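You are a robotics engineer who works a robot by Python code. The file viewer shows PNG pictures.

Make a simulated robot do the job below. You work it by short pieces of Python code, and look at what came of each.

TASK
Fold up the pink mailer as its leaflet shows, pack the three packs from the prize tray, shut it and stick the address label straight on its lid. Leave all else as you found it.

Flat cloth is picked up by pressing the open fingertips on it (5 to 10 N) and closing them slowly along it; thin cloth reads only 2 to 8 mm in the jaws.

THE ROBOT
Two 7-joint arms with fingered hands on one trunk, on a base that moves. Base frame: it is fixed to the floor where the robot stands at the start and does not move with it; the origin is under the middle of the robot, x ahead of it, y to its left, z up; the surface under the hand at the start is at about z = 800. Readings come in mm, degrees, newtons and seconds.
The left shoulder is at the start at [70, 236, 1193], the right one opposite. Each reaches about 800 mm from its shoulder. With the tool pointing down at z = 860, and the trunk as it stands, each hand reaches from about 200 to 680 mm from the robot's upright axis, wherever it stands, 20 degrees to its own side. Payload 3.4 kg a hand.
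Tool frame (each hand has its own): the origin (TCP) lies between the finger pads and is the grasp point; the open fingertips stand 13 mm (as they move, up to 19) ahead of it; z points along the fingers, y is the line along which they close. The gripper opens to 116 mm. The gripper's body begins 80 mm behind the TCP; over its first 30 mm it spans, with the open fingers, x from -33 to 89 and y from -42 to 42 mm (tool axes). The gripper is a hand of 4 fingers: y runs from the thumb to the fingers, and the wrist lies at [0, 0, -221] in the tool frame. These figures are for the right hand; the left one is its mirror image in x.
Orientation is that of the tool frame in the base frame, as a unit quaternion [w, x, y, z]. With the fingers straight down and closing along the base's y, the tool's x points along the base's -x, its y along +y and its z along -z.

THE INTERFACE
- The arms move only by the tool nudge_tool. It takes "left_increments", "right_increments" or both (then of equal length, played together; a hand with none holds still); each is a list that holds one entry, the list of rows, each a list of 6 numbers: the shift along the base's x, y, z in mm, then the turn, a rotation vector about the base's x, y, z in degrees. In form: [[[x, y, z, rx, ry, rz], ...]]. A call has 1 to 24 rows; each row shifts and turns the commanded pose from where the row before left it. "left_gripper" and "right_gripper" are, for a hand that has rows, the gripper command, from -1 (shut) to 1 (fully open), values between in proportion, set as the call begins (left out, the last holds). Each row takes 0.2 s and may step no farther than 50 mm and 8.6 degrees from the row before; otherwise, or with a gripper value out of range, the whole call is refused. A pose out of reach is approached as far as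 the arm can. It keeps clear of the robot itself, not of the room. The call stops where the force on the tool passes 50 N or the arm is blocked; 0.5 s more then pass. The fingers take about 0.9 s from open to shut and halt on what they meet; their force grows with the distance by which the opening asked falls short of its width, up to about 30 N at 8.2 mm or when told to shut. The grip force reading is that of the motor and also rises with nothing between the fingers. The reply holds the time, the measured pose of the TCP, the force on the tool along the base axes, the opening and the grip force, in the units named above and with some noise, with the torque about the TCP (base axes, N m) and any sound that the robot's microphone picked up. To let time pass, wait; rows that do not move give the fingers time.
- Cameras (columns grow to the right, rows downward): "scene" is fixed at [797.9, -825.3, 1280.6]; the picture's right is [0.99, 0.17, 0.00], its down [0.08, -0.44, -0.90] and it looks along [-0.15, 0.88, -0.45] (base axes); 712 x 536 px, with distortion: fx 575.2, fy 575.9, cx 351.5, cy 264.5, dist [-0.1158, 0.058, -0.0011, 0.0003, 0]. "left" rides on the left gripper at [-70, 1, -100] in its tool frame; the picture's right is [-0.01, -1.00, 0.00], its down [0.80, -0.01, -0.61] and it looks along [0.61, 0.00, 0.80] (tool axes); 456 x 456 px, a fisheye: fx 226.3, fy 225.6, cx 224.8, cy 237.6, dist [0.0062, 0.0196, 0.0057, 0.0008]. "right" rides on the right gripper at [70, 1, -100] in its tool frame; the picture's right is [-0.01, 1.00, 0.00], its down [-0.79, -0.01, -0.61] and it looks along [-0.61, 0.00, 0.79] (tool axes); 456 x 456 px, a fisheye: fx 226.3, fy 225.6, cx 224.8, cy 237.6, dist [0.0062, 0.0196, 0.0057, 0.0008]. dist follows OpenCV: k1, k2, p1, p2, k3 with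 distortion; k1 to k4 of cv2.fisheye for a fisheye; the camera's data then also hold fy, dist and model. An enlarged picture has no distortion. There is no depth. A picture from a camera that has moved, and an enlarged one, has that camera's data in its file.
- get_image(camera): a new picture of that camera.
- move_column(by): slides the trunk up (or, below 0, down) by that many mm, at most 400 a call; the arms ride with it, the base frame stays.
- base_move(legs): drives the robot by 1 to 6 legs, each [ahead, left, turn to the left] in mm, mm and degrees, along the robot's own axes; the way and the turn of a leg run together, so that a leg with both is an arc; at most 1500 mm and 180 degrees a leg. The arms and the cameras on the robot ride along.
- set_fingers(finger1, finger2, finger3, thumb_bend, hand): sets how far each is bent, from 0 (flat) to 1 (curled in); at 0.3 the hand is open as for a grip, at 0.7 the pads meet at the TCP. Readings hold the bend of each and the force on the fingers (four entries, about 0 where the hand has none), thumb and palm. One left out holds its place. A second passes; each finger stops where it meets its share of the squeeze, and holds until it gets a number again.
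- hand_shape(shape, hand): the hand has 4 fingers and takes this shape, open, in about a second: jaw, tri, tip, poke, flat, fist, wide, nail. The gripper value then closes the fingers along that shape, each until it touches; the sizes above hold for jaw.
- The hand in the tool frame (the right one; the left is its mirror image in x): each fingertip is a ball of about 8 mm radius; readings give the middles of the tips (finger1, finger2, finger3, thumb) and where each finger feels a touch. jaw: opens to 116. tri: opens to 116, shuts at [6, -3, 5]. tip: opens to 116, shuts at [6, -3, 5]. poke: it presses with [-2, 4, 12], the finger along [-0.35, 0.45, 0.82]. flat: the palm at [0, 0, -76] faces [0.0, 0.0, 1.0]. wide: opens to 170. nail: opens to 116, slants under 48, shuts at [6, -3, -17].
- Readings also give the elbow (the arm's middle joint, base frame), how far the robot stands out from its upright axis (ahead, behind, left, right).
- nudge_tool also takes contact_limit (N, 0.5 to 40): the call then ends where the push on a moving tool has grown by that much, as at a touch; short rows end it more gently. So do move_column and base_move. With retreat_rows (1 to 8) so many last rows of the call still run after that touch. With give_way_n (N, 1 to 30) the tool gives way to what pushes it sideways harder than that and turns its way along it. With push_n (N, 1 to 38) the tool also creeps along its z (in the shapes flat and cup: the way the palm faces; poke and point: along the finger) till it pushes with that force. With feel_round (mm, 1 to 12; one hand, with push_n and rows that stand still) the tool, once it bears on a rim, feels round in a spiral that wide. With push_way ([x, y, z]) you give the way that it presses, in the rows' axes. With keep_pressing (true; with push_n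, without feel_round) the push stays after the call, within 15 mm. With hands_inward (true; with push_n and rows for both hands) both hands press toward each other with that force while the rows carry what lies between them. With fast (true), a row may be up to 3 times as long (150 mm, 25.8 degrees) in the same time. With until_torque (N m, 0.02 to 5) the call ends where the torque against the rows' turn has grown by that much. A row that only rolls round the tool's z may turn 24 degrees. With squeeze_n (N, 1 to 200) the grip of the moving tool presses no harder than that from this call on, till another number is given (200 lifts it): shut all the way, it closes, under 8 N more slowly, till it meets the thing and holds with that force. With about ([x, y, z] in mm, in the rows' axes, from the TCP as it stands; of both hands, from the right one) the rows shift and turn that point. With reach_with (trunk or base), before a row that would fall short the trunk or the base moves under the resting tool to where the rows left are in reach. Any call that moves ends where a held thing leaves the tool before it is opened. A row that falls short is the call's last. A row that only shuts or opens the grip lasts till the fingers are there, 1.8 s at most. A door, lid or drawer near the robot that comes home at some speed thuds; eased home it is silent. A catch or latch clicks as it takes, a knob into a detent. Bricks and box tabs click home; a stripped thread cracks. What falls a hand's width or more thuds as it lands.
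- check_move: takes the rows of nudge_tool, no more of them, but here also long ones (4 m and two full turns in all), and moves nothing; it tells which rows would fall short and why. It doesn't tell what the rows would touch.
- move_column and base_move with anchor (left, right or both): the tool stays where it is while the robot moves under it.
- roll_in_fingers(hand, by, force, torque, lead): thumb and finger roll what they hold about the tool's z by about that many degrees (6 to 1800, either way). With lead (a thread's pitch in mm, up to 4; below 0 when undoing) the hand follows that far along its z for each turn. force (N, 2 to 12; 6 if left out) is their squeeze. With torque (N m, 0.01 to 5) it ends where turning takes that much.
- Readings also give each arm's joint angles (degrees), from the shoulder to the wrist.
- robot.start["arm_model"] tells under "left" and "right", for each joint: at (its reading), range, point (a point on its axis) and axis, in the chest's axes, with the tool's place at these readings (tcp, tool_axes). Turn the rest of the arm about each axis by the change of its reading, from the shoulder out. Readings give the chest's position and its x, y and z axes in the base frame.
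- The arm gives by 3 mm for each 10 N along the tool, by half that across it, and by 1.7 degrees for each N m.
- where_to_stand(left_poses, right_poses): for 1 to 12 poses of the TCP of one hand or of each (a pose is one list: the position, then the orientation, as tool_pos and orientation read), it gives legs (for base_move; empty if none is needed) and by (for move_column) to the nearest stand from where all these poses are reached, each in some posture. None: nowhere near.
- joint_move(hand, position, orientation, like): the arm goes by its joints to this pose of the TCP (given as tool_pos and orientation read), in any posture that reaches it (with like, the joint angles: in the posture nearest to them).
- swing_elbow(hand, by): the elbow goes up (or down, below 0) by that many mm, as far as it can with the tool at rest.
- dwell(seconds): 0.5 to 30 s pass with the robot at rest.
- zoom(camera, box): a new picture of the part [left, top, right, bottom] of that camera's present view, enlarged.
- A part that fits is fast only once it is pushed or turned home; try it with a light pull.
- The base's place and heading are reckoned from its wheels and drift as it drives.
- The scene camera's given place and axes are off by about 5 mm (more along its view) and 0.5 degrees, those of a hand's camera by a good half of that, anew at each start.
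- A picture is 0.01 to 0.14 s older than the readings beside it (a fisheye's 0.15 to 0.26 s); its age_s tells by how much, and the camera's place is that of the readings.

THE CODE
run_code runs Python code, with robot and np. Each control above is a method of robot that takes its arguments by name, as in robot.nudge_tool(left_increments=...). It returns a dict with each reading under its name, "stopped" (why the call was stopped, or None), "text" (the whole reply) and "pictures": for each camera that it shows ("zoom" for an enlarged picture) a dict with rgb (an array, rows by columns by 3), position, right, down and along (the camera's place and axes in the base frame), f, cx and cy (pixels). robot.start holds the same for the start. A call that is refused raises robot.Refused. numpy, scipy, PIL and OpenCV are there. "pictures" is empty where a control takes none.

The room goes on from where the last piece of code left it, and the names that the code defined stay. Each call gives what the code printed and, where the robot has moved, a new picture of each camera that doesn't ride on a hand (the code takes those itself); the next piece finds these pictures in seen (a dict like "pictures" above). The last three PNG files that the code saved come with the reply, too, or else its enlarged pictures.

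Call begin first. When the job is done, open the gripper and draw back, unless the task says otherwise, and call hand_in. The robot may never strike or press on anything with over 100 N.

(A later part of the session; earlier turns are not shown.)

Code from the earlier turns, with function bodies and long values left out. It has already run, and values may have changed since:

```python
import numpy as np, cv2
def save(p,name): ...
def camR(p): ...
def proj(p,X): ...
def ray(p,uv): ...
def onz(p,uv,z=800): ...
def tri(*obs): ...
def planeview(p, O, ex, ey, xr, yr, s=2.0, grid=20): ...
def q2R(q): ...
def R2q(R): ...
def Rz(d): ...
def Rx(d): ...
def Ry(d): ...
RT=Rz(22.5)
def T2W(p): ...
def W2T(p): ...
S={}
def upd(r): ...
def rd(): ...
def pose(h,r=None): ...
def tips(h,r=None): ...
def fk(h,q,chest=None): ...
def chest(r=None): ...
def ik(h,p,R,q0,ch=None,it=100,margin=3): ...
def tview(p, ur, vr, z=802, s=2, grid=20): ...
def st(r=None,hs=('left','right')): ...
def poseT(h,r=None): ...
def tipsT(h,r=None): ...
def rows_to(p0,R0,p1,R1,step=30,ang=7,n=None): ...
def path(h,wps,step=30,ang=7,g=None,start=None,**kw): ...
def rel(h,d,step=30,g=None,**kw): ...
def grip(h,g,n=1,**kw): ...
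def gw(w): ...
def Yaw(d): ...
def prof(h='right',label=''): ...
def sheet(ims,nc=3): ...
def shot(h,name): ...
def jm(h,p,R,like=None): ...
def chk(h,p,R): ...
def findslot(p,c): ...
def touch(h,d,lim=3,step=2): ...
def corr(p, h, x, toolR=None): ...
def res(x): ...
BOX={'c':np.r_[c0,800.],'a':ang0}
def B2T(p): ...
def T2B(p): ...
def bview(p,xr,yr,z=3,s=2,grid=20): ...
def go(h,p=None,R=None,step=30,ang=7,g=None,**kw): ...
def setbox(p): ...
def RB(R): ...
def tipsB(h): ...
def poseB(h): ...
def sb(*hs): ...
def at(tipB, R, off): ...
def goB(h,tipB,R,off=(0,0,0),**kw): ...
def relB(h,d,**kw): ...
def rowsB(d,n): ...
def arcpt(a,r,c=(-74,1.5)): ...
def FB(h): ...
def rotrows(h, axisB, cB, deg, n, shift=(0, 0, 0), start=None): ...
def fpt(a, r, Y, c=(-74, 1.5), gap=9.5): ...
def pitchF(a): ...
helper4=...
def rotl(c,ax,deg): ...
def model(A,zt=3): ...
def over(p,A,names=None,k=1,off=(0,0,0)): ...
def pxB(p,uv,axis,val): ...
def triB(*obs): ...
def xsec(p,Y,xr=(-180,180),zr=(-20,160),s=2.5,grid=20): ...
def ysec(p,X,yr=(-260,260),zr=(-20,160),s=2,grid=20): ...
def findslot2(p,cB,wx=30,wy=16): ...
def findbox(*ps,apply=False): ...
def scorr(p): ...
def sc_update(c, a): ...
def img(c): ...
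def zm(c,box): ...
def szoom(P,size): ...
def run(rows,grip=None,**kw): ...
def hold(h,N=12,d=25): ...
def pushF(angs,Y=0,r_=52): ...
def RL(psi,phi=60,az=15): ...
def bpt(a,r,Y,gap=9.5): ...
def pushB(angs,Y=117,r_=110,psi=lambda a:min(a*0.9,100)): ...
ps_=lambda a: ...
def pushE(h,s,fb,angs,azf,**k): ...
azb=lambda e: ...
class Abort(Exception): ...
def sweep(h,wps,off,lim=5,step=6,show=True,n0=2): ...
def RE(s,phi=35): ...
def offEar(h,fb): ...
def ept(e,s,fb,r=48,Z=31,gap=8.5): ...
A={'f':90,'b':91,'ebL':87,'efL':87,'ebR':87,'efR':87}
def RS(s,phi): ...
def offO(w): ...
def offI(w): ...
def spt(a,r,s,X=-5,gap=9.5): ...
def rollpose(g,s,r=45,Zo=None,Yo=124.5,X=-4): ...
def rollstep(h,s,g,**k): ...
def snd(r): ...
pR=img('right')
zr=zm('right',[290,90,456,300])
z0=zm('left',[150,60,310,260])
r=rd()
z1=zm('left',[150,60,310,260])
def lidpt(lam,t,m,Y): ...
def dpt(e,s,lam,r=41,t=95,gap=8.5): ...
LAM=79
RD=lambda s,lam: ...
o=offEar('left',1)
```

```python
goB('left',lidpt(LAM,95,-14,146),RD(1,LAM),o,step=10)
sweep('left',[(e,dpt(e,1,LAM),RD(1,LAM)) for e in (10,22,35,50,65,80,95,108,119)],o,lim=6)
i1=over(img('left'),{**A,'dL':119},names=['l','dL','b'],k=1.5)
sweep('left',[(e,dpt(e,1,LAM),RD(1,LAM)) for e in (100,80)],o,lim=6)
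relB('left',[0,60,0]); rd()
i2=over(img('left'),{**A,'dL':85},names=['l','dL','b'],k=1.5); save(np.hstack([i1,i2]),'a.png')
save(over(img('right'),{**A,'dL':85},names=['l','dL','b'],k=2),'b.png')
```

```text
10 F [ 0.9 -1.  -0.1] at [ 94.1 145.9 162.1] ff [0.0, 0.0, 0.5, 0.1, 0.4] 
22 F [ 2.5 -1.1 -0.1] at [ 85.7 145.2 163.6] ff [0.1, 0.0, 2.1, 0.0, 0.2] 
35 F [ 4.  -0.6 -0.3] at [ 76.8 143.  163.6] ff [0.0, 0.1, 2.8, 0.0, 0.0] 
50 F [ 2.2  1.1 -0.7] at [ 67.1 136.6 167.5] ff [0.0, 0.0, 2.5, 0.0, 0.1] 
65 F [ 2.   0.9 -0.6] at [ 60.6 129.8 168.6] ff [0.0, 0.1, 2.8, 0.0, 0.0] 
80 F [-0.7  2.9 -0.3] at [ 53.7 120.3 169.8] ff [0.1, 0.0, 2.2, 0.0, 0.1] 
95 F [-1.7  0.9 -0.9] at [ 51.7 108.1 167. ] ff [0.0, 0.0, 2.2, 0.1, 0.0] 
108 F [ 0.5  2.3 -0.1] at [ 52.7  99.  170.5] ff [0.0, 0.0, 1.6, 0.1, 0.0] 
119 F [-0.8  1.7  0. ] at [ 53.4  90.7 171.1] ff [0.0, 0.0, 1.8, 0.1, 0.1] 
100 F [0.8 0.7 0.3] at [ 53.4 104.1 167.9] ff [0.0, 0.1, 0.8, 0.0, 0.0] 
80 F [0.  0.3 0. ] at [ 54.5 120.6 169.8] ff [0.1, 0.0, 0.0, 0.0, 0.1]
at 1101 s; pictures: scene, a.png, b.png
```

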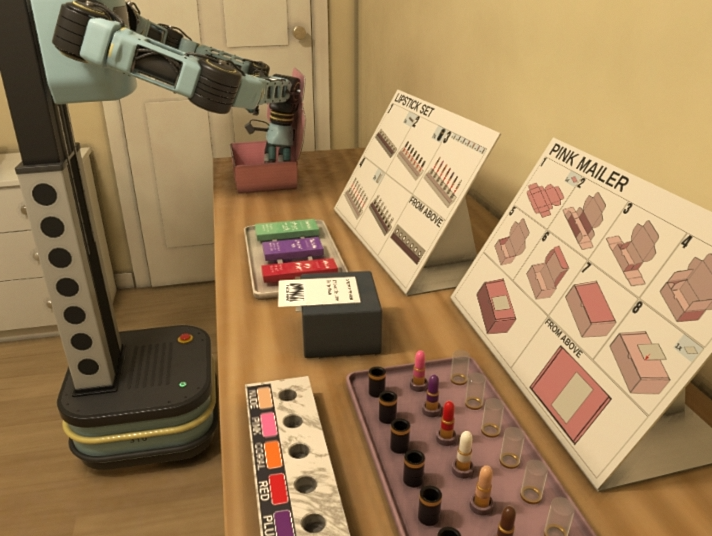

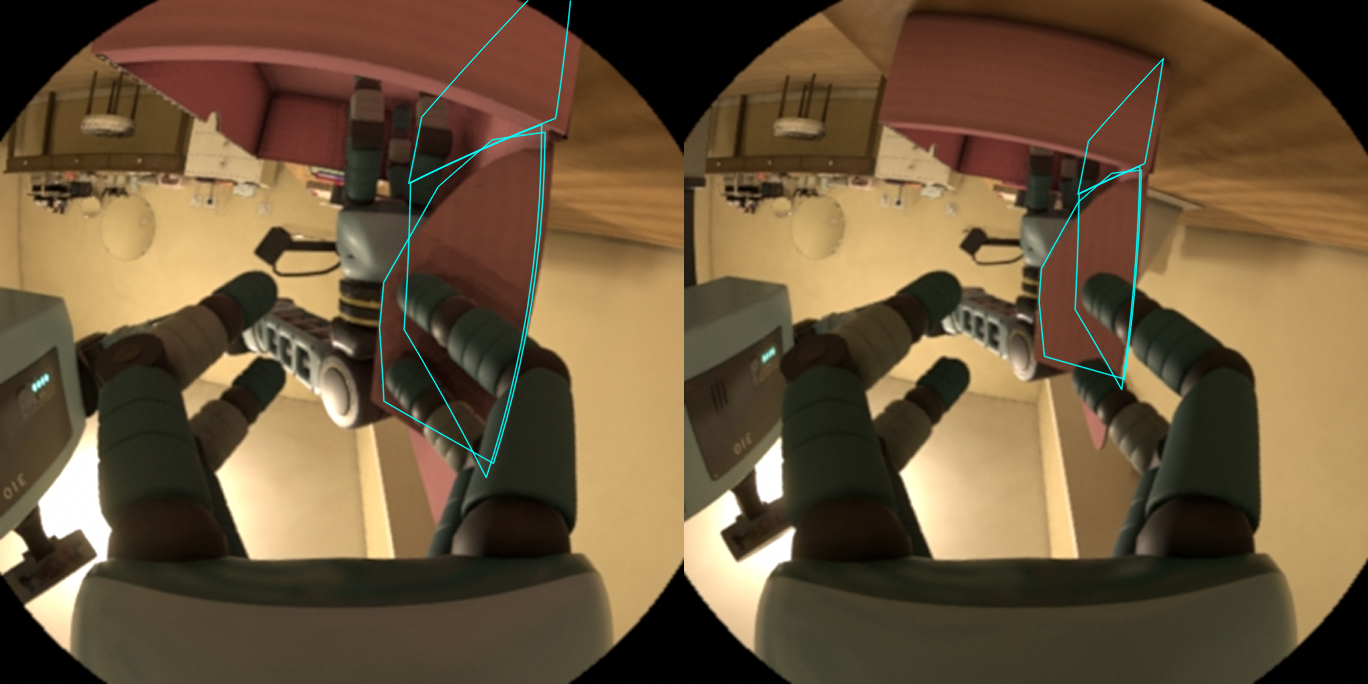

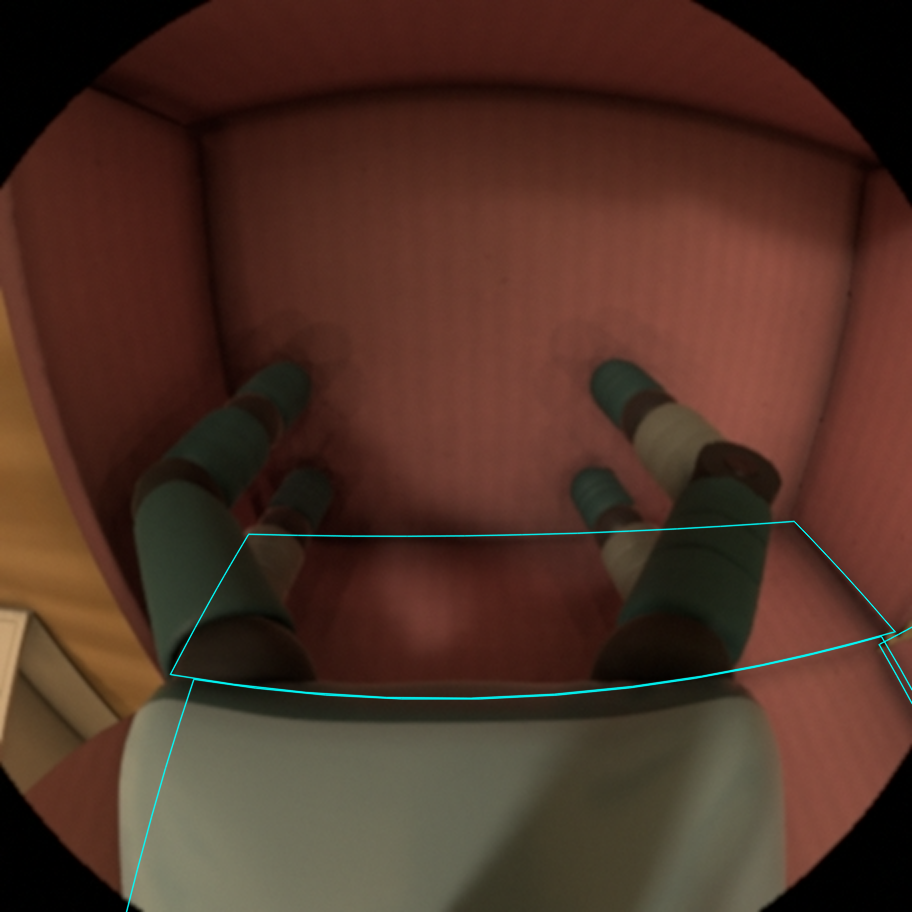

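```python
goB('left',[-10,270,150],Rx(-45)@Yaw(90))
r=run({'right':rotrows('right',[0,1,0],[48,0,4],-11,7)},push_n=20,push_way=[0,0,-1],keep_pressing=True)
relB('right',[-10,0,14]); goB('right',[-20,-30,40],Yaw(0)); goB('right',[-40,-20,130],Yaw(0),g=1)
goB('right',[-70,0,140],Ry(-25)@Yaw(0)); rd(); pR=img('right'); A.update(b=91,l=4,dL=85)
save(over(pR,A,names=['l','dL','dR','b','iL','iR'],k=2),'a.png'); save(over(szoom(B2T([30,0,130]),190),A),'b.png')
goB('right',[-30,-240,150],Rx(20)@Yaw(50),g=gw(40)); goB('right',[0,-270,150],Rx(50)@Yaw(90)); st(hs=['right'])
```

```text
(let go in row 1, going on)
R T [504.9 171.1 949.9] z [  0  77 -64] y [-100    0    0] F [-0.2 -0.5  0.3] w 40.1 ff [0.0, 0.0, 0.1, 0.0, 0.0, 0.0] q [  18   72  -26  100  122  -75 -172]
at 1115 s; pictures: scene, a.png, b.png
```

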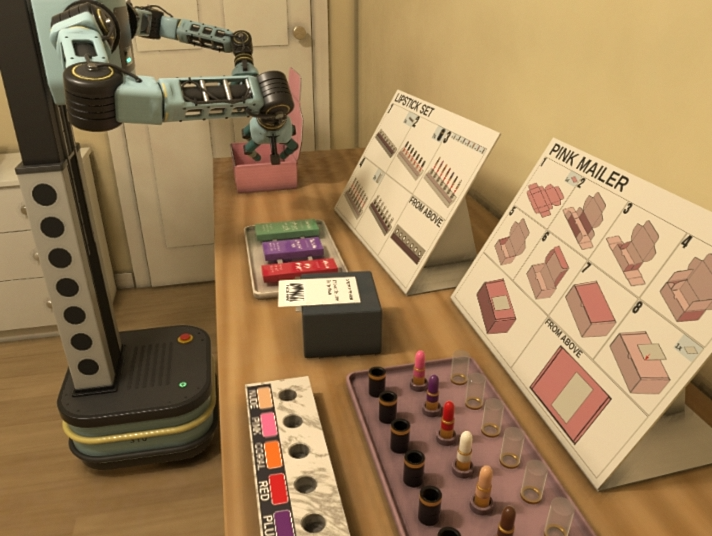

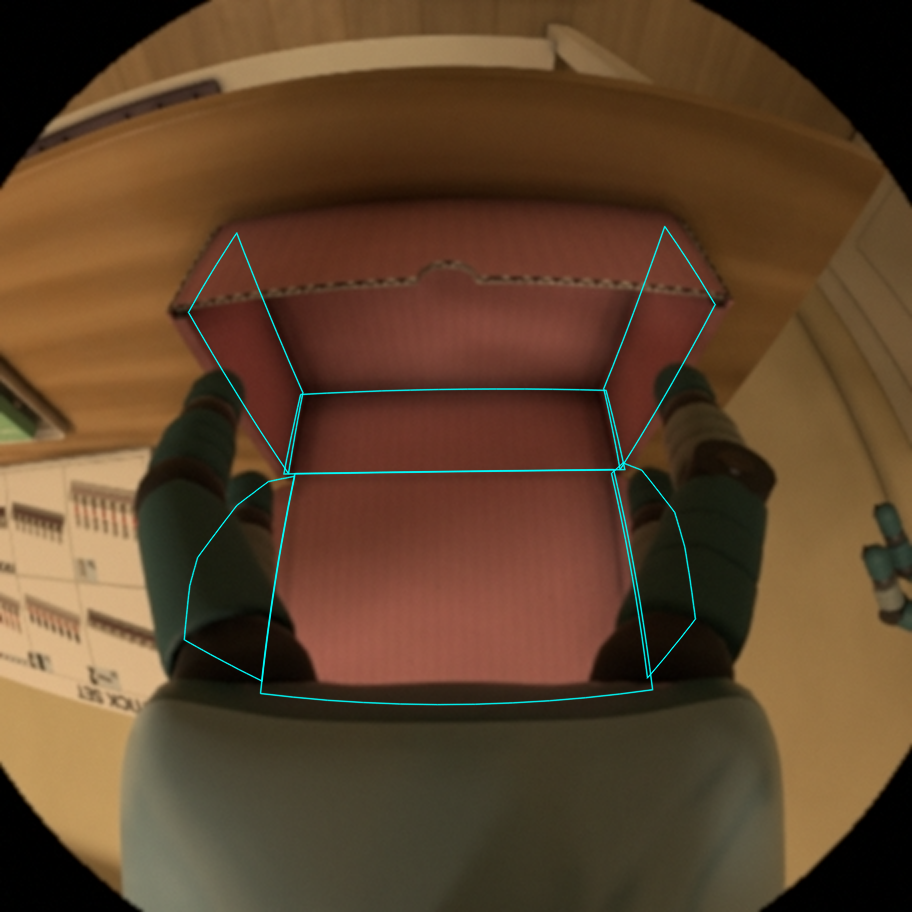

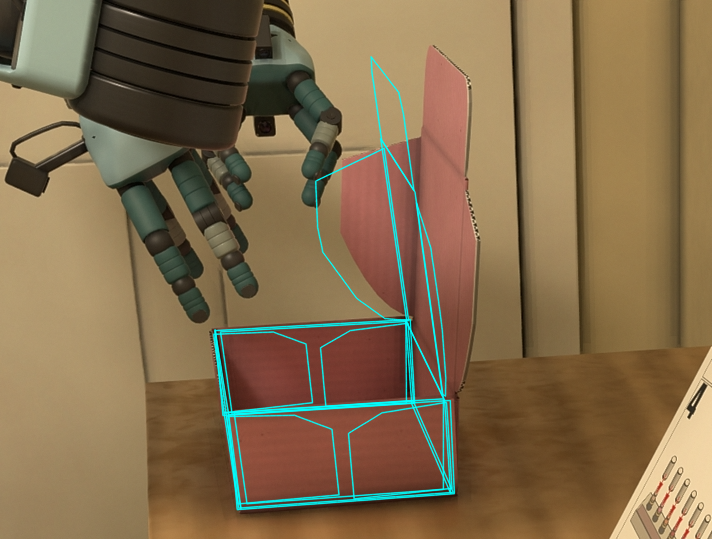

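```python
goB('right',[0,-270,150],Rx(50)@Yaw(0)); goB('right',[0,-270,150],Rx(50)@Yaw(-90)); st(hs=['right'])
goB('left',[-40,230,160],Rx(-20)@Yaw(130),g=gw(76)); goB('left',[-60,100,140],Yaw(160)); goB('left',[-25,5,120],Yaw(175)); goB('left',[-10,5,45],Yaw(178))
goB('left',[30,5,27],Yaw(180),step=6); hold('left',20)
r=run({'left':rotrows('left',[0,1,0],[49,0,4],13,8)+[[0.]*6]*4},push_n=20,push_way=[0,0,-1],keep_pressing=True); sb('left')
A.update(b=88,l=-11); z1=szoom(B2T([30,0,130]),190); save(over(z1,A),'a.png')
LAM=77; RD2=lambda lam: Ry(90-lam)@Rx(75)@Yaw(-90); o=np.array([19,28,5.])
goB('right',lidpt(LAM,95,-16,-200),RD2(LAM),o); rd(); st(hs=['right']); save(over(img('right'),A,names=['l','dR','b'],k=2),'b.png')
```

```text
R T [501.3 168.9 951.6] z [  0  77 -64] y [100   0   0] F [-0.9 -0.3 -0.4] w 40.1 ff [0.0, 0.1, 0.1, 0.1, 0.0, 0.0] q [ 28  78 -40 101 128 -70   4]
STOP: stopped in row 10 (left hand): the force on the tool changed by as muc
L B [34.   5.4 18.8] z [-22   0 -98] F [-3.1  1.9 19.4] w 76.6 ff [0.1, 10.0, 9.4, 0.0, 0.0] tips [[15, -41, 19], [52, -41, 11], [51, 52, 10], [14, 51, 19]]
R T [585.1 232.7 946.1] z [ -6  97 -25] y [ 97   0 -23] F [0.8 0.  0.6] w 40.1 ff [0.0, 0.0, 0.1, 0.1, 0.1, 0.0] q [ 40  46 -42  64 133 -86   6]
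  >> None ['left_touch: [-, [23.1, 50.8, 12.7], [23.4, -50.7, 12.4], -]']
at 1141 s; pictures: scene, a.png, b.png
```

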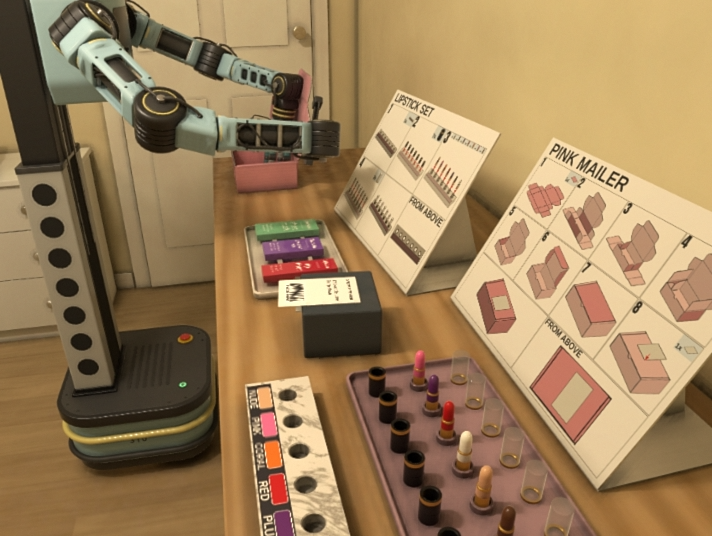

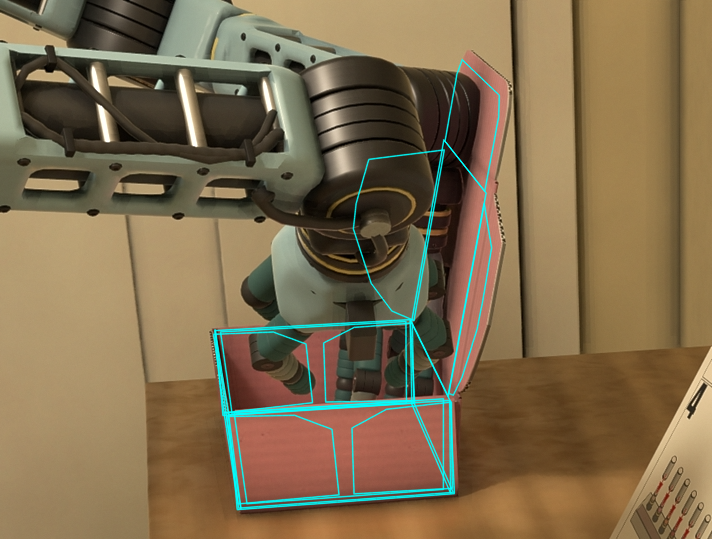

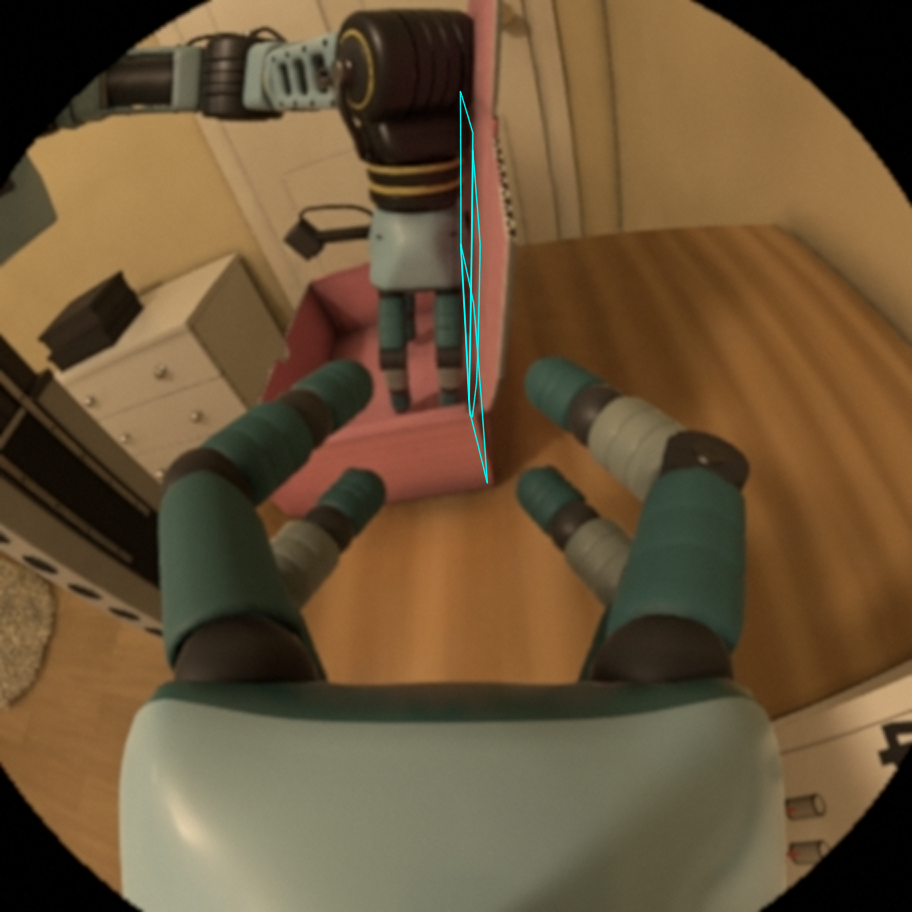

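```python
pR=img('right'); print(pxB(pR,(255,119),1,-158),pxB(pR,(248,62),1,-104),pxB(pR,(246,204),1,-112))
def lidpt(lam,t,m,Y,hx=78):
    l=np.radians(lam); return np.array([hx+t*np.cos(l)-m*np.sin(l),Y,68.5+t*np.sin(l)+m*np.cos(l)])
LAM=74.5
goB('right',lidpt(LAM,95,-17,-195),RD2(LAM),o); goB('right',lidpt(LAM,95,-16,-146),RD2(LAM),o,step=10)
sweep('right',[(e,dpt(e,-1,LAM),RD2(LAM)) for e in (5,20,35,50,65,80,95,108,119)],o,lim=6)
i1=over(img('right'),{**A,'b':87,'l':-12,'dR':119},names=['l','dR','b'],k=1.5)
sweep('right',[(e,dpt(e,-1,LAM),RD2(LAM)) for e in (100,80)],o,lim=6)
relB('right',[0,-50,20]); rd()
i2=over(img('right'),{**A,'b':87,'l':-12,'dR':85},names=['l','dR','b'],k=1.5); save(np.hstack([i1,i2]),'a.png')
```

```text
[ 110.1 -158.   180.7] [ 115.7 -104.   206.4] [  87.4 -112.    66.7]
5 F [ 1.   0.5 -0.8] at [ 108.3 -148.9  158.8] ff [0.4, 1.0, 0.0, 0.1, 0.0] 
20 F [ 1.9 -2.4 -1.9] at [  97.7 -144.   163.2] ff [2.1, 0.9, 0.1, 0.0, 0.0] 
35 F [ 3.8 -0.2 -1.4] at [  88.3 -141.2  164.5] ff [3.1, 0.0, 0.0, 0.0, 0.0] 
50 F [ 3.  -0.8 -0.3] at [  77.4 -138.5  165.5] ff [2.4, 0.0, 0.0, 0.1, 0.0] 
65 F [ 2.1 -2.  -1.7] at [  71.2 -129.7  168.9] ff [2.3, 0.1, 0.0, 0.0, 0.1] 
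80 F [ 1.  -1.7  0.1] at [  66.7 -119.1  171.8] ff [2.3, 0.1, 0.1, 0.0, 0.0] 
95 F [ 0.1 -1.6  0.2] at [  63.  -107.3  171.1] ff [1.7, 0.0, 0.1, 0.1, 0.0] 
108 F [-0.9 -1.8 -0.3] at [  62.1 -100.   171.6] ff [2.0, 0.1, 0.0, 0.0, 0.0] 
119 F [-0.2 -2.2 -0.9] at [ 64.5 -92.1 171.3] ff [2.3, 0.1, 0.0, 0.0, 0.0] 
100 F [-0.2 -1.3  0.8] at [  63.6 -104.1  170.8] ff [0.9, 0.0, 0.0, 0.0, 0.1] 
80 F [-0.7 -0.2 -0.3] at [  65.3 -120.3  169.3] ff [0.1, 0.1, 0.0, 0.0, 0.0]
at 1163 s; pictures: scene, a.png
```

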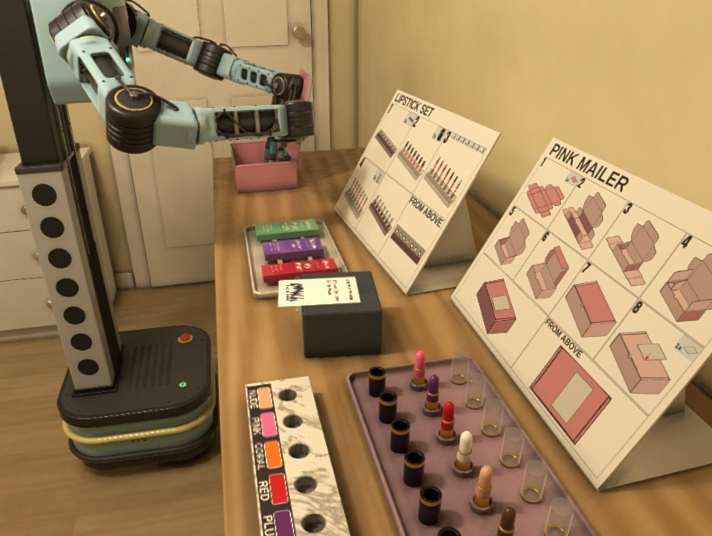

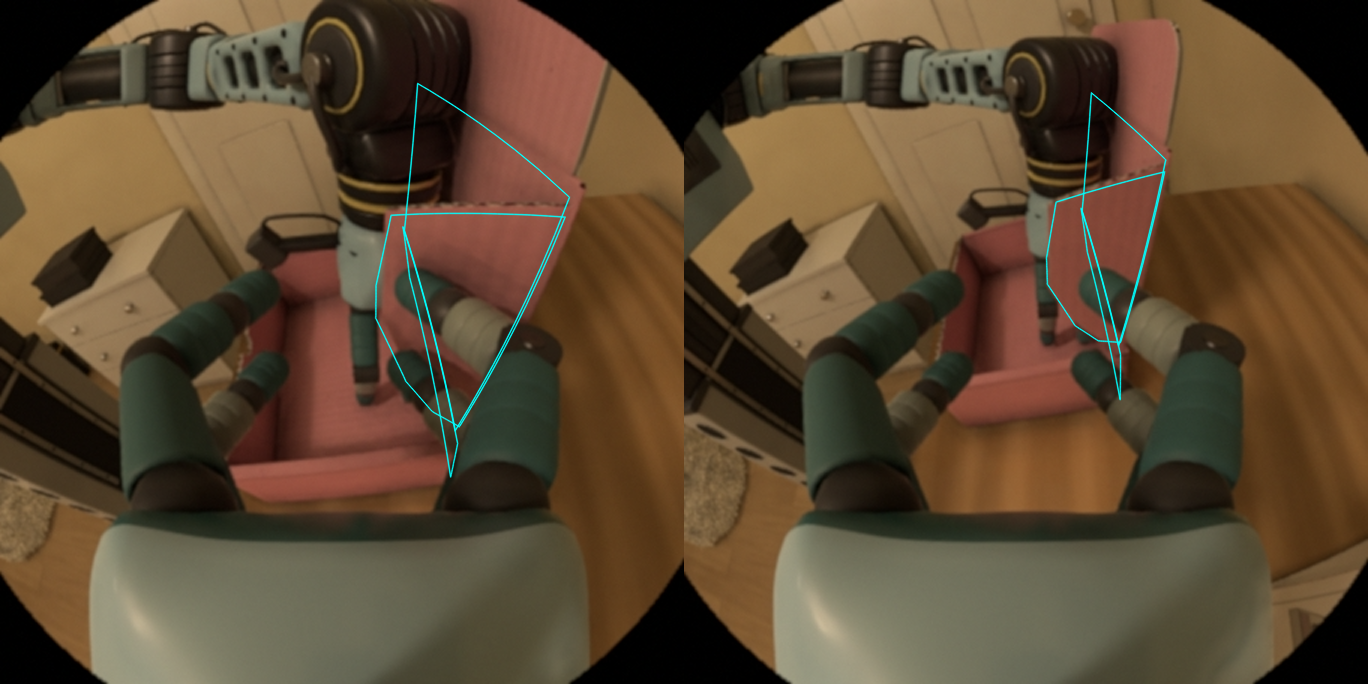

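```python
goB('right',[-20,-280,170],Rx(45)@Yaw(-90))
r=run({'left':rotrows('left',[0,1,0],[51,0,4],-13,8)},push_n=20,push_way=[0,0,-1],keep_pressing=True)
relB('left',[-10,0,14]); goB('left',[-20,5,40],Yaw(178)); goB('left',[-45,5,130],Yaw(175),g=1)
goB('left',[-30,100,150],Rz(-0)@Ry(-45)@Yaw(180)); rd(); st(hs=['left']); pL1=img('left')
goB('left',[-30,-40,150],Ry(-45)@Yaw(180)); rd(); st(hs=['left']); pL2=img('left')
goB('right',[-60,-330,250],Rx(30)@Yaw(-90)); rd()
z1=szoom(B2T([30,0,130]),190); A.update(b=87,l=-8,dL=85,dR=85)
save(np.hstack([over(pL1,A,names=['l','dL','dR','b','iL','iR'],k=1.8),over(pL2,A,names=['l','dL','dR','b','iL','iR'],k=1.8)]),'a.png'); save(over(z1,A),'b.png')
```

```text
SHORT: ['left hand out of reach, approached as far as the arm can: row 7 (row 7: joint 4, 5, 7 at its end (1 is at the shoulder); short by 10.0 mm and 5.0 degrees)']
!! off target left 9.1 4.8 [470.5 531.1 949.7]
L T [470.1 531.3 949.5] z [ 65  -1 -76] y [  -1 -100    0] F [-0.3 -0.6 -0.5] w 115.6 ff [0.1, 0.0, 0.1, 0.1, 0.1, 0.0] q [  47   42  -76  144 -164  103  173]
SHORT: ['left hand out of reach, approached as far as the arm can: row 1 (row 1: joint 4, 5, 7 at its end (1 is at the shoulder); short by 17.0 mm and 1.0 degrees)']
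!! off target left 124.1 4.8 [470.8 524.  950.9]
L T [470.6 524.1 951.1] z [ 65   0 -76] y [  -1 -100    0] F [ 0.3 -0.1  0.2] w 115.6 ff [0.0, 0.0, 0.0, 0.0, 0.0, 0.0] q [  48   40  -76  143 -164  104  173]
at 1176 s; pictures: scene, a.png, b.png
```

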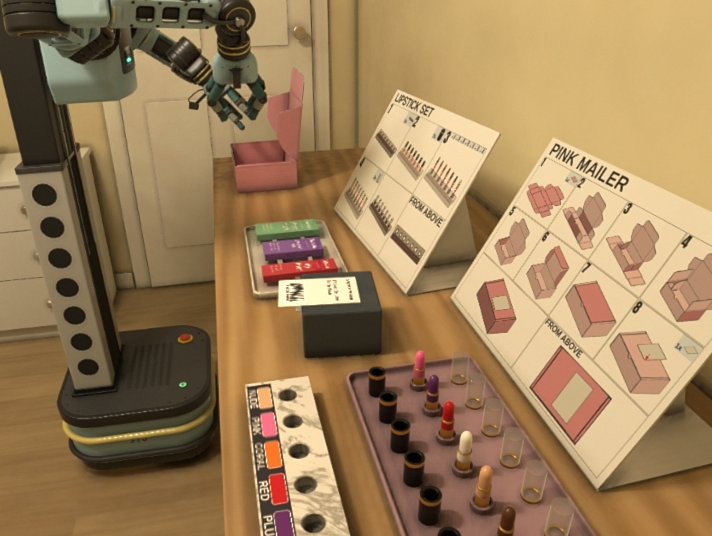

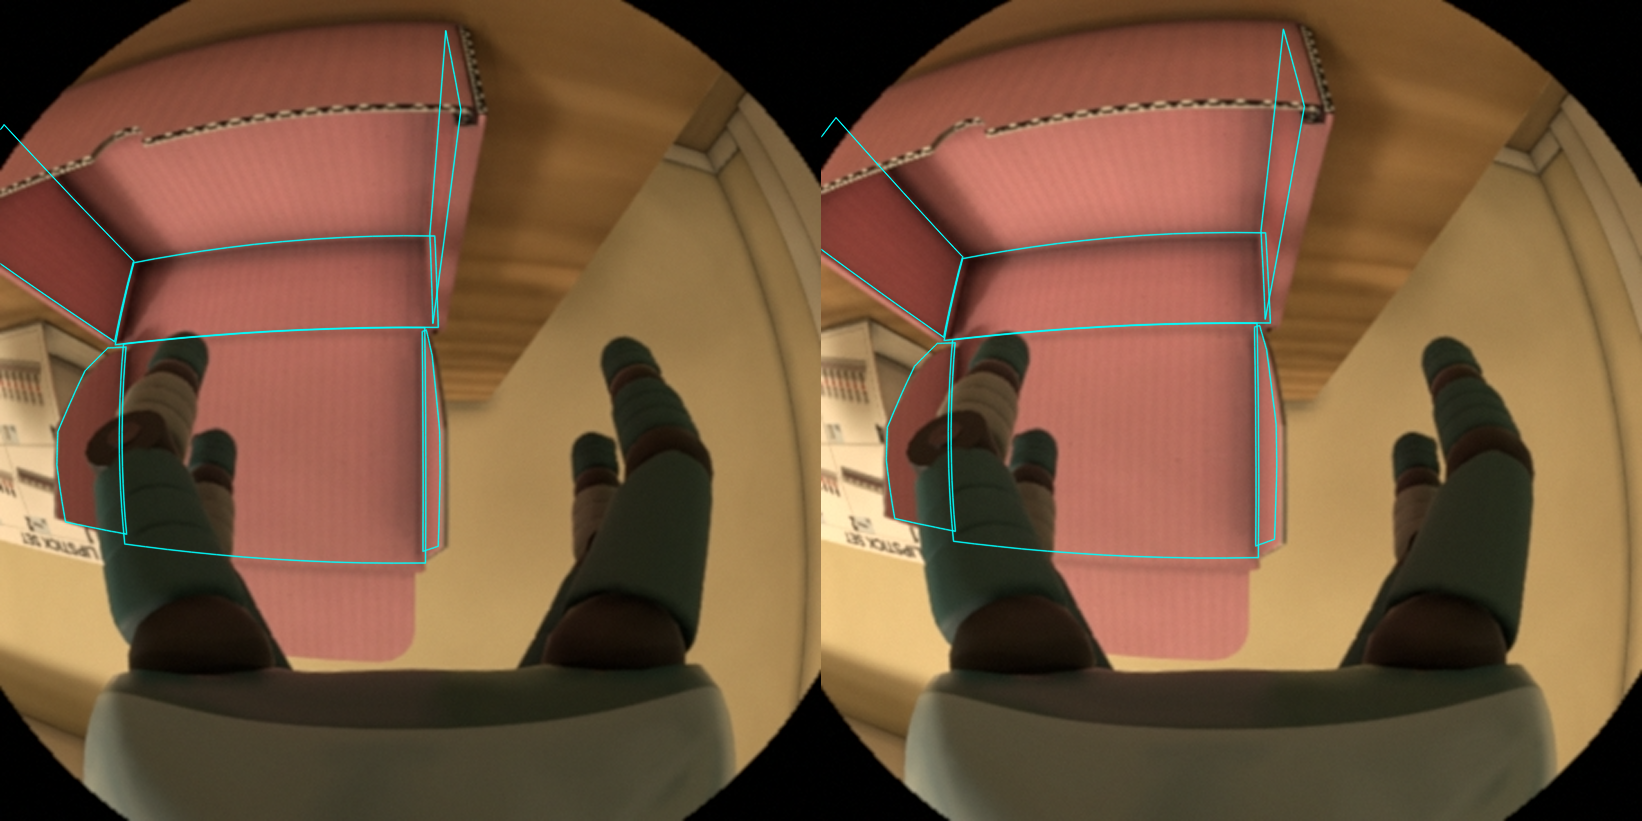

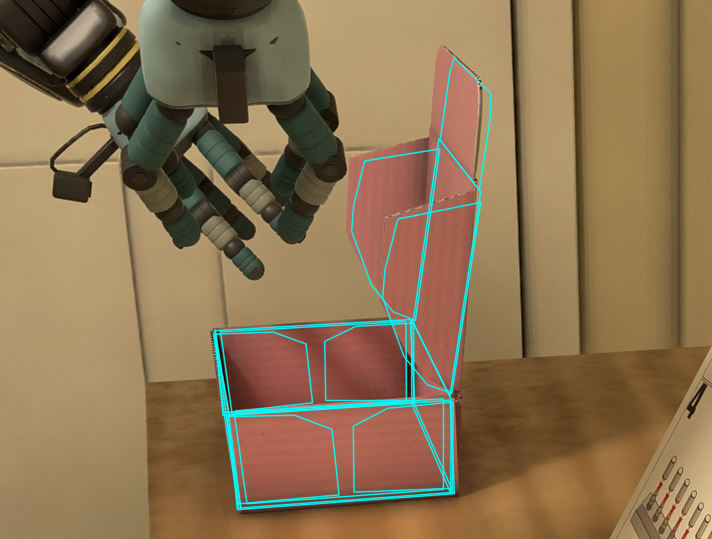

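```python
z2=szoom(B2T([90,-100,170]),130)
save(xsec(z2,-104,(0,160),(50,300),s=4,grid=10),'a.png')
goB('left',[-30,150,150],Ry(-15)@Yaw(170)); goB('left',[-20,230,150],Yaw(140)); st(hs=['left'])
l=np.radians(82)
save(planeview(pL1,T2W(B2T([78,0,68.5])),-(RT@Rz(BOX['a']))[:,1],RT@Rz(BOX['a'])@np.array([np.cos(l),0,np.sin(l)]),(-130,130),(-10,230),s=3,grid=10),'b.png')
```

```text
L T [481.  669.5 950. ] z [   0    0 -100] y [-64 -77   0] F [ 1.3 -0.2 -0.5] w 115.6 ff [0.1, 0.0, 0.1, 0.1, 0.0, 0.0] q [  53   62  -55  123 -103  100  105]
at 1179 s; pictures: scene, a.png, b.png
```

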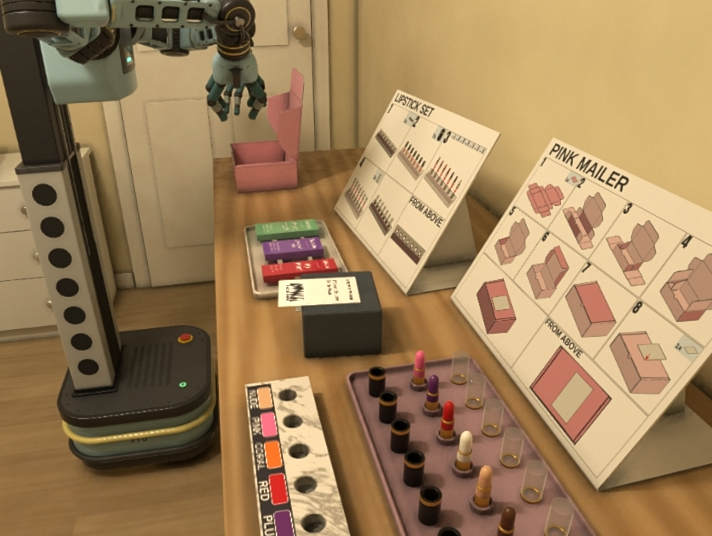

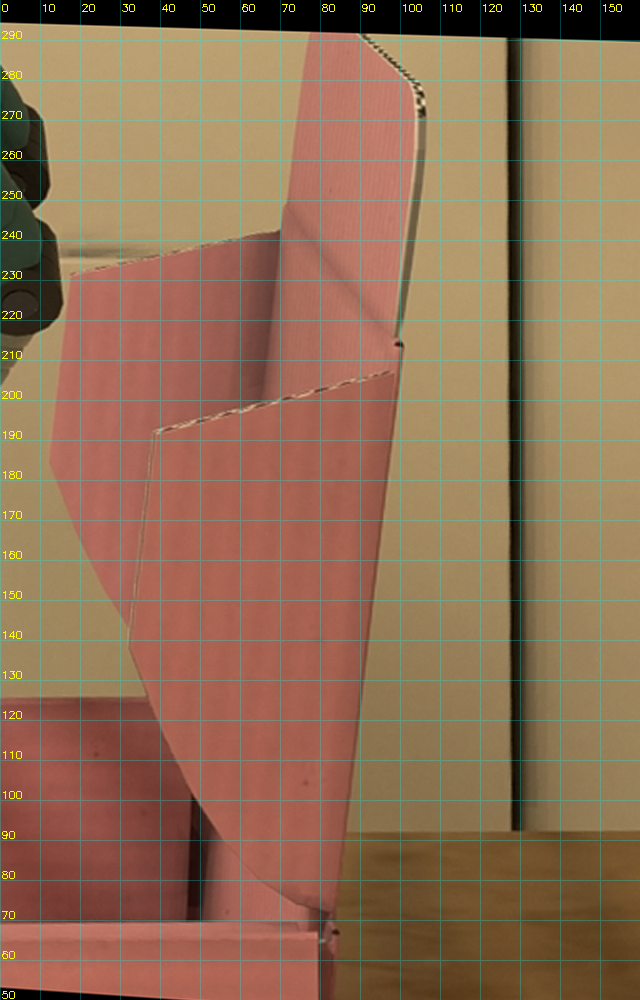

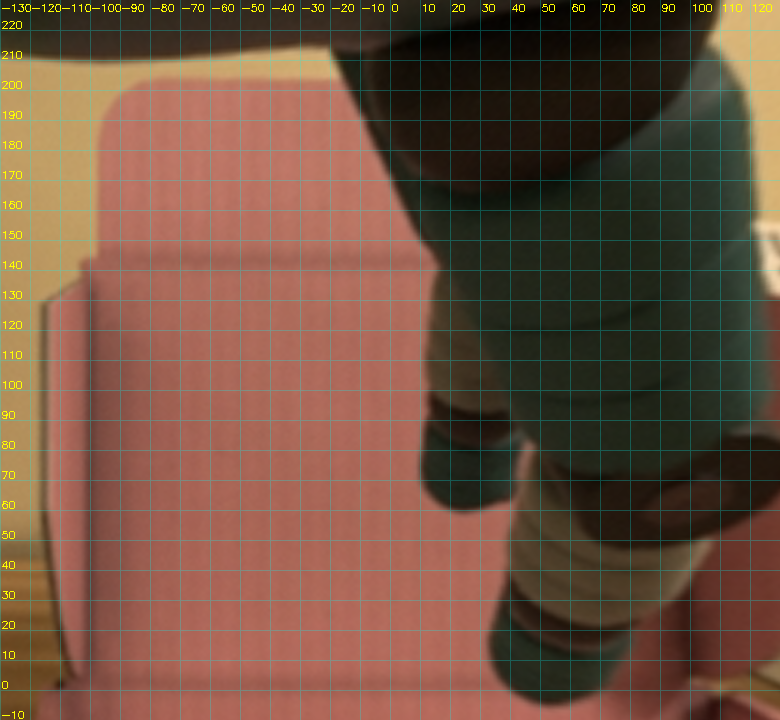

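```python
helper4=helper4.replace("(281,104),(281,-104)","(286,104),(286,-104)").replace("rotl([281,0,hz],[0,-1,0],g('t')),[(281,-98),(281,98),(330,98),(342,86),(342,-86),(330,-98)]","rotl([286,0,hz],[0,-1,0],g('t')),[(286,-98),(286,98),(333,98),(347,84),(347,-84),(333,-98)]").replace("[(143,104*s),(147,122*s),(165,141*s),(203,161*s),(222,162*s),(256,158*s),(274,104*s)]","[(144,104*s),(147,118*s),(156,132*s),(174,146*s),(204,162*s),(257,162*s),(279,104*s)]")
open('helper4.py','w').write(helper4); exec(helper4)
goB('left',[-35,130,125],RS(1,15),g=gw(44)); goB('left',[-35,111,42],RS(1,15)); grip('left',-1,n=4,squeeze_n=15); sb('left'); st(hs=['left'])
goB('right',[-20,-250,290],Rx(15)@Yaw(0)); goB('right',[0,-200,310],Ry(-15)@Yaw(80),g=gw(40)); st(hs=['right'])
goB('right',[88,-40,312],Ry(-18)@Yaw(90)); rd(); st(hs=['right'])
A.update(b=86,l=-3.5,t=2.5,dL=83,dR=84)
save(over(img('right'),A,names=['l','t','dR','b'],k=2),'a.png'); save(over(szoom(B2T([50,0,190]),190),A),'b.png')
```

```text
L B [-35.8 111.6  39.9] z [  0 -26 -97] F [-0.3  0.2  0.2] w 6.9 ff [13.6, 12.7, 13.4, 0.0, 13.2] tips [[-55, 99, 39], [-17, 98, 39], [-17, 119, 33], [-54, 119, 34]]
L T [466.9 551.5 839.9] z [  0 -26 -97] y [  0 -97  26] F [-0.3  0.2  0.2] w 6.9 ff [13.6, 12.7, 13.4, 0.0, 13.2, 0.0] q [  38   49  -60  118 -117   80  149]
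  >> None ['left_touch: [[-19.4, 6.4, 2.7], [18.5, 6.6, 2.5], [19.8, -4.2, 4.7], [-18.4, -3.3, 4.6]]']
R T [ 503.4  241.9 1107.7] z [ 26   1 -97] y [-95  18 -25] F [ 0.6 -0.5 -0.2] w 39.7 ff [0.0, 0.0, 0.0, 0.1, 0.1, 0.1] q [  86   56  -62  126   88 -105 -103]
  >> None ['left_touch: [[-19.3, 5.9, 2.8], [18.5, 6.8, 3.5], [19.5, -3.6, 4.1], [-18.5, -4.5, 5.4]]']
R T [ 591.4  397.2 1115.1] z [ 30  -1 -95] y [-95   0 -30] F [-0.2 -0.8  0.8] w 39.7 ff [0.1, 0.0, 0.1, 0.1, 0.0, 0.0] q [  93   20  -74   94   77 -102 -110]
  >> None ['left_touch: [[-18.9, 6.5, 2.3], [19.4, 5.4, 3.1], [19.0, -3.9, 5.1], [-18.5, -3.9, 5.1]]']
at 1195 s; pictures: scene, a.png, b.png
```

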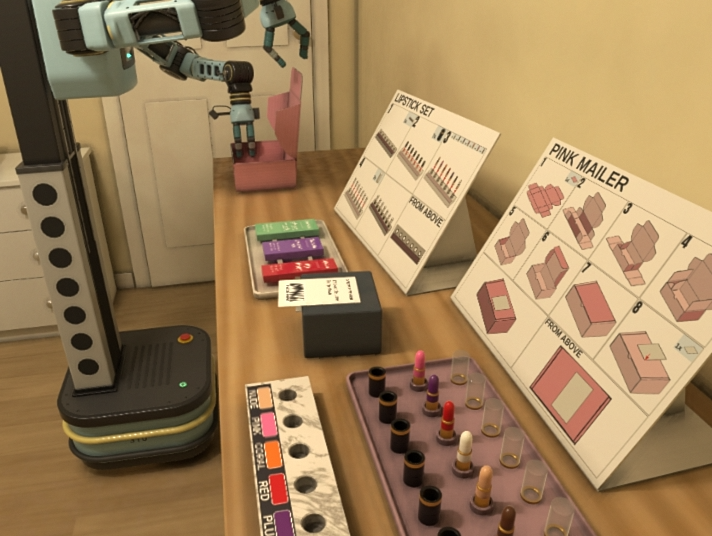

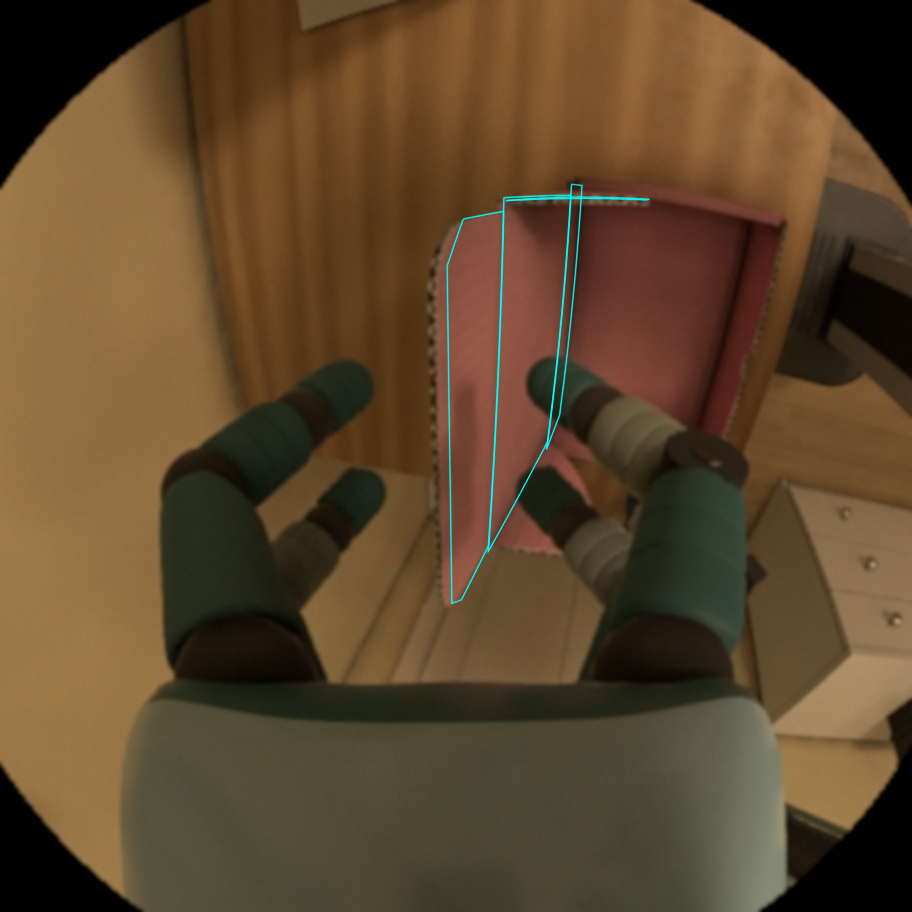

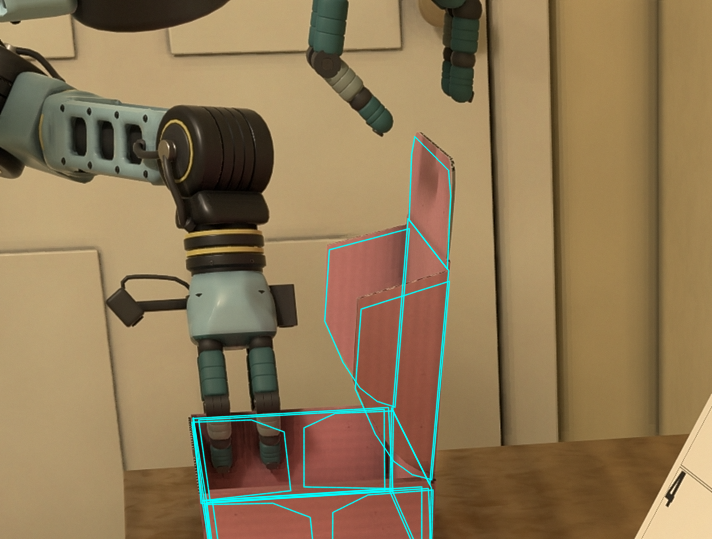

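```python
import inspect
r=rd()
sb('left','right')
p=img('scene'); save(p,'s.png')
pr=img('right'); save(pr,'r.png')
pl=img('left'); save(pl,'l.png')
```

```text
L B [-36.5 112.3  39.9] z [  0 -26 -97] F [-0.4 -0.4 -0.3] w 6.5 ff [13.9, 13.6, 13.9, 0.1, 13.4] tips [[-55, 101, 38], [-17, 101, 40], [-18, 120, 33], [-54, 120, 34]]
R B [ 88.9 -42.8 315.1] z [ 30  -1 -95] F [0.8 0.4 0.6] w 39.7 ff [0.1, 0.1, 0.0, 0.1, 0.1] tips [[64, -62, 303], [64, -23, 301], [118, -24, 320], [117, -61, 319]]
at 1195 s; pictures: scene, s.png, r.png, l.png
```

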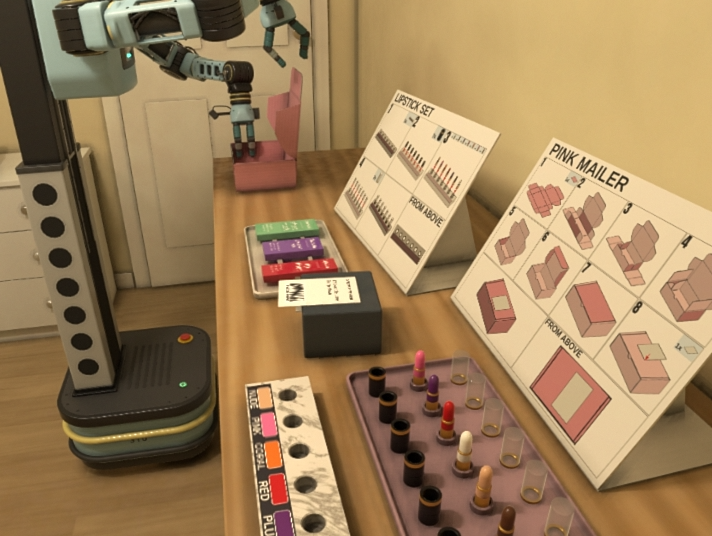

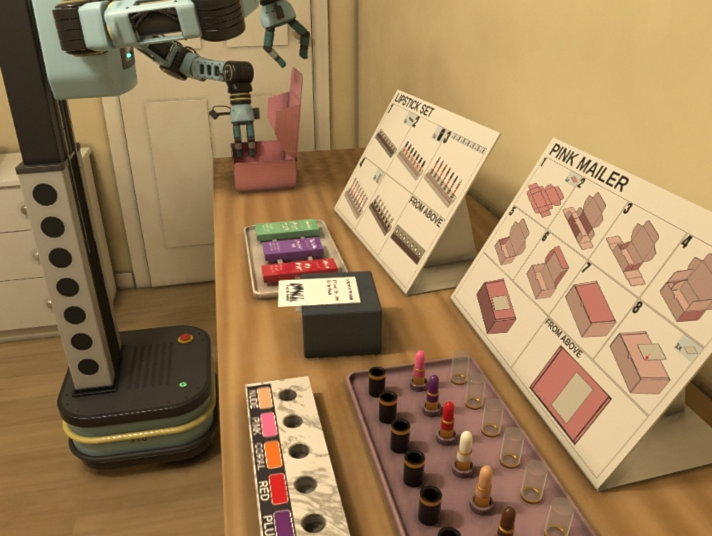

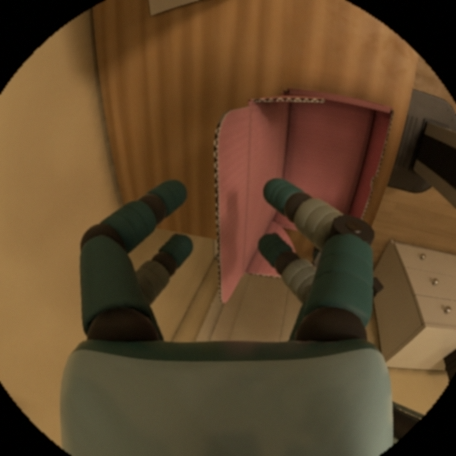

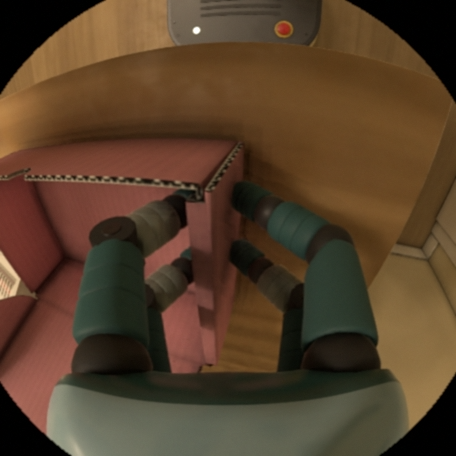

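```python
z1=zm('scene',[460,200,620,360]); save(z1,'z1.png')
z2=zm('scene',[520,290,712,460]); save(z2,'z2.png')
z3=zm('scene',[200,50,340,200]); save(z3,'z3.png')
```

```text
at 1195 s; pictures: z1.png, z2.png, z3.png
```

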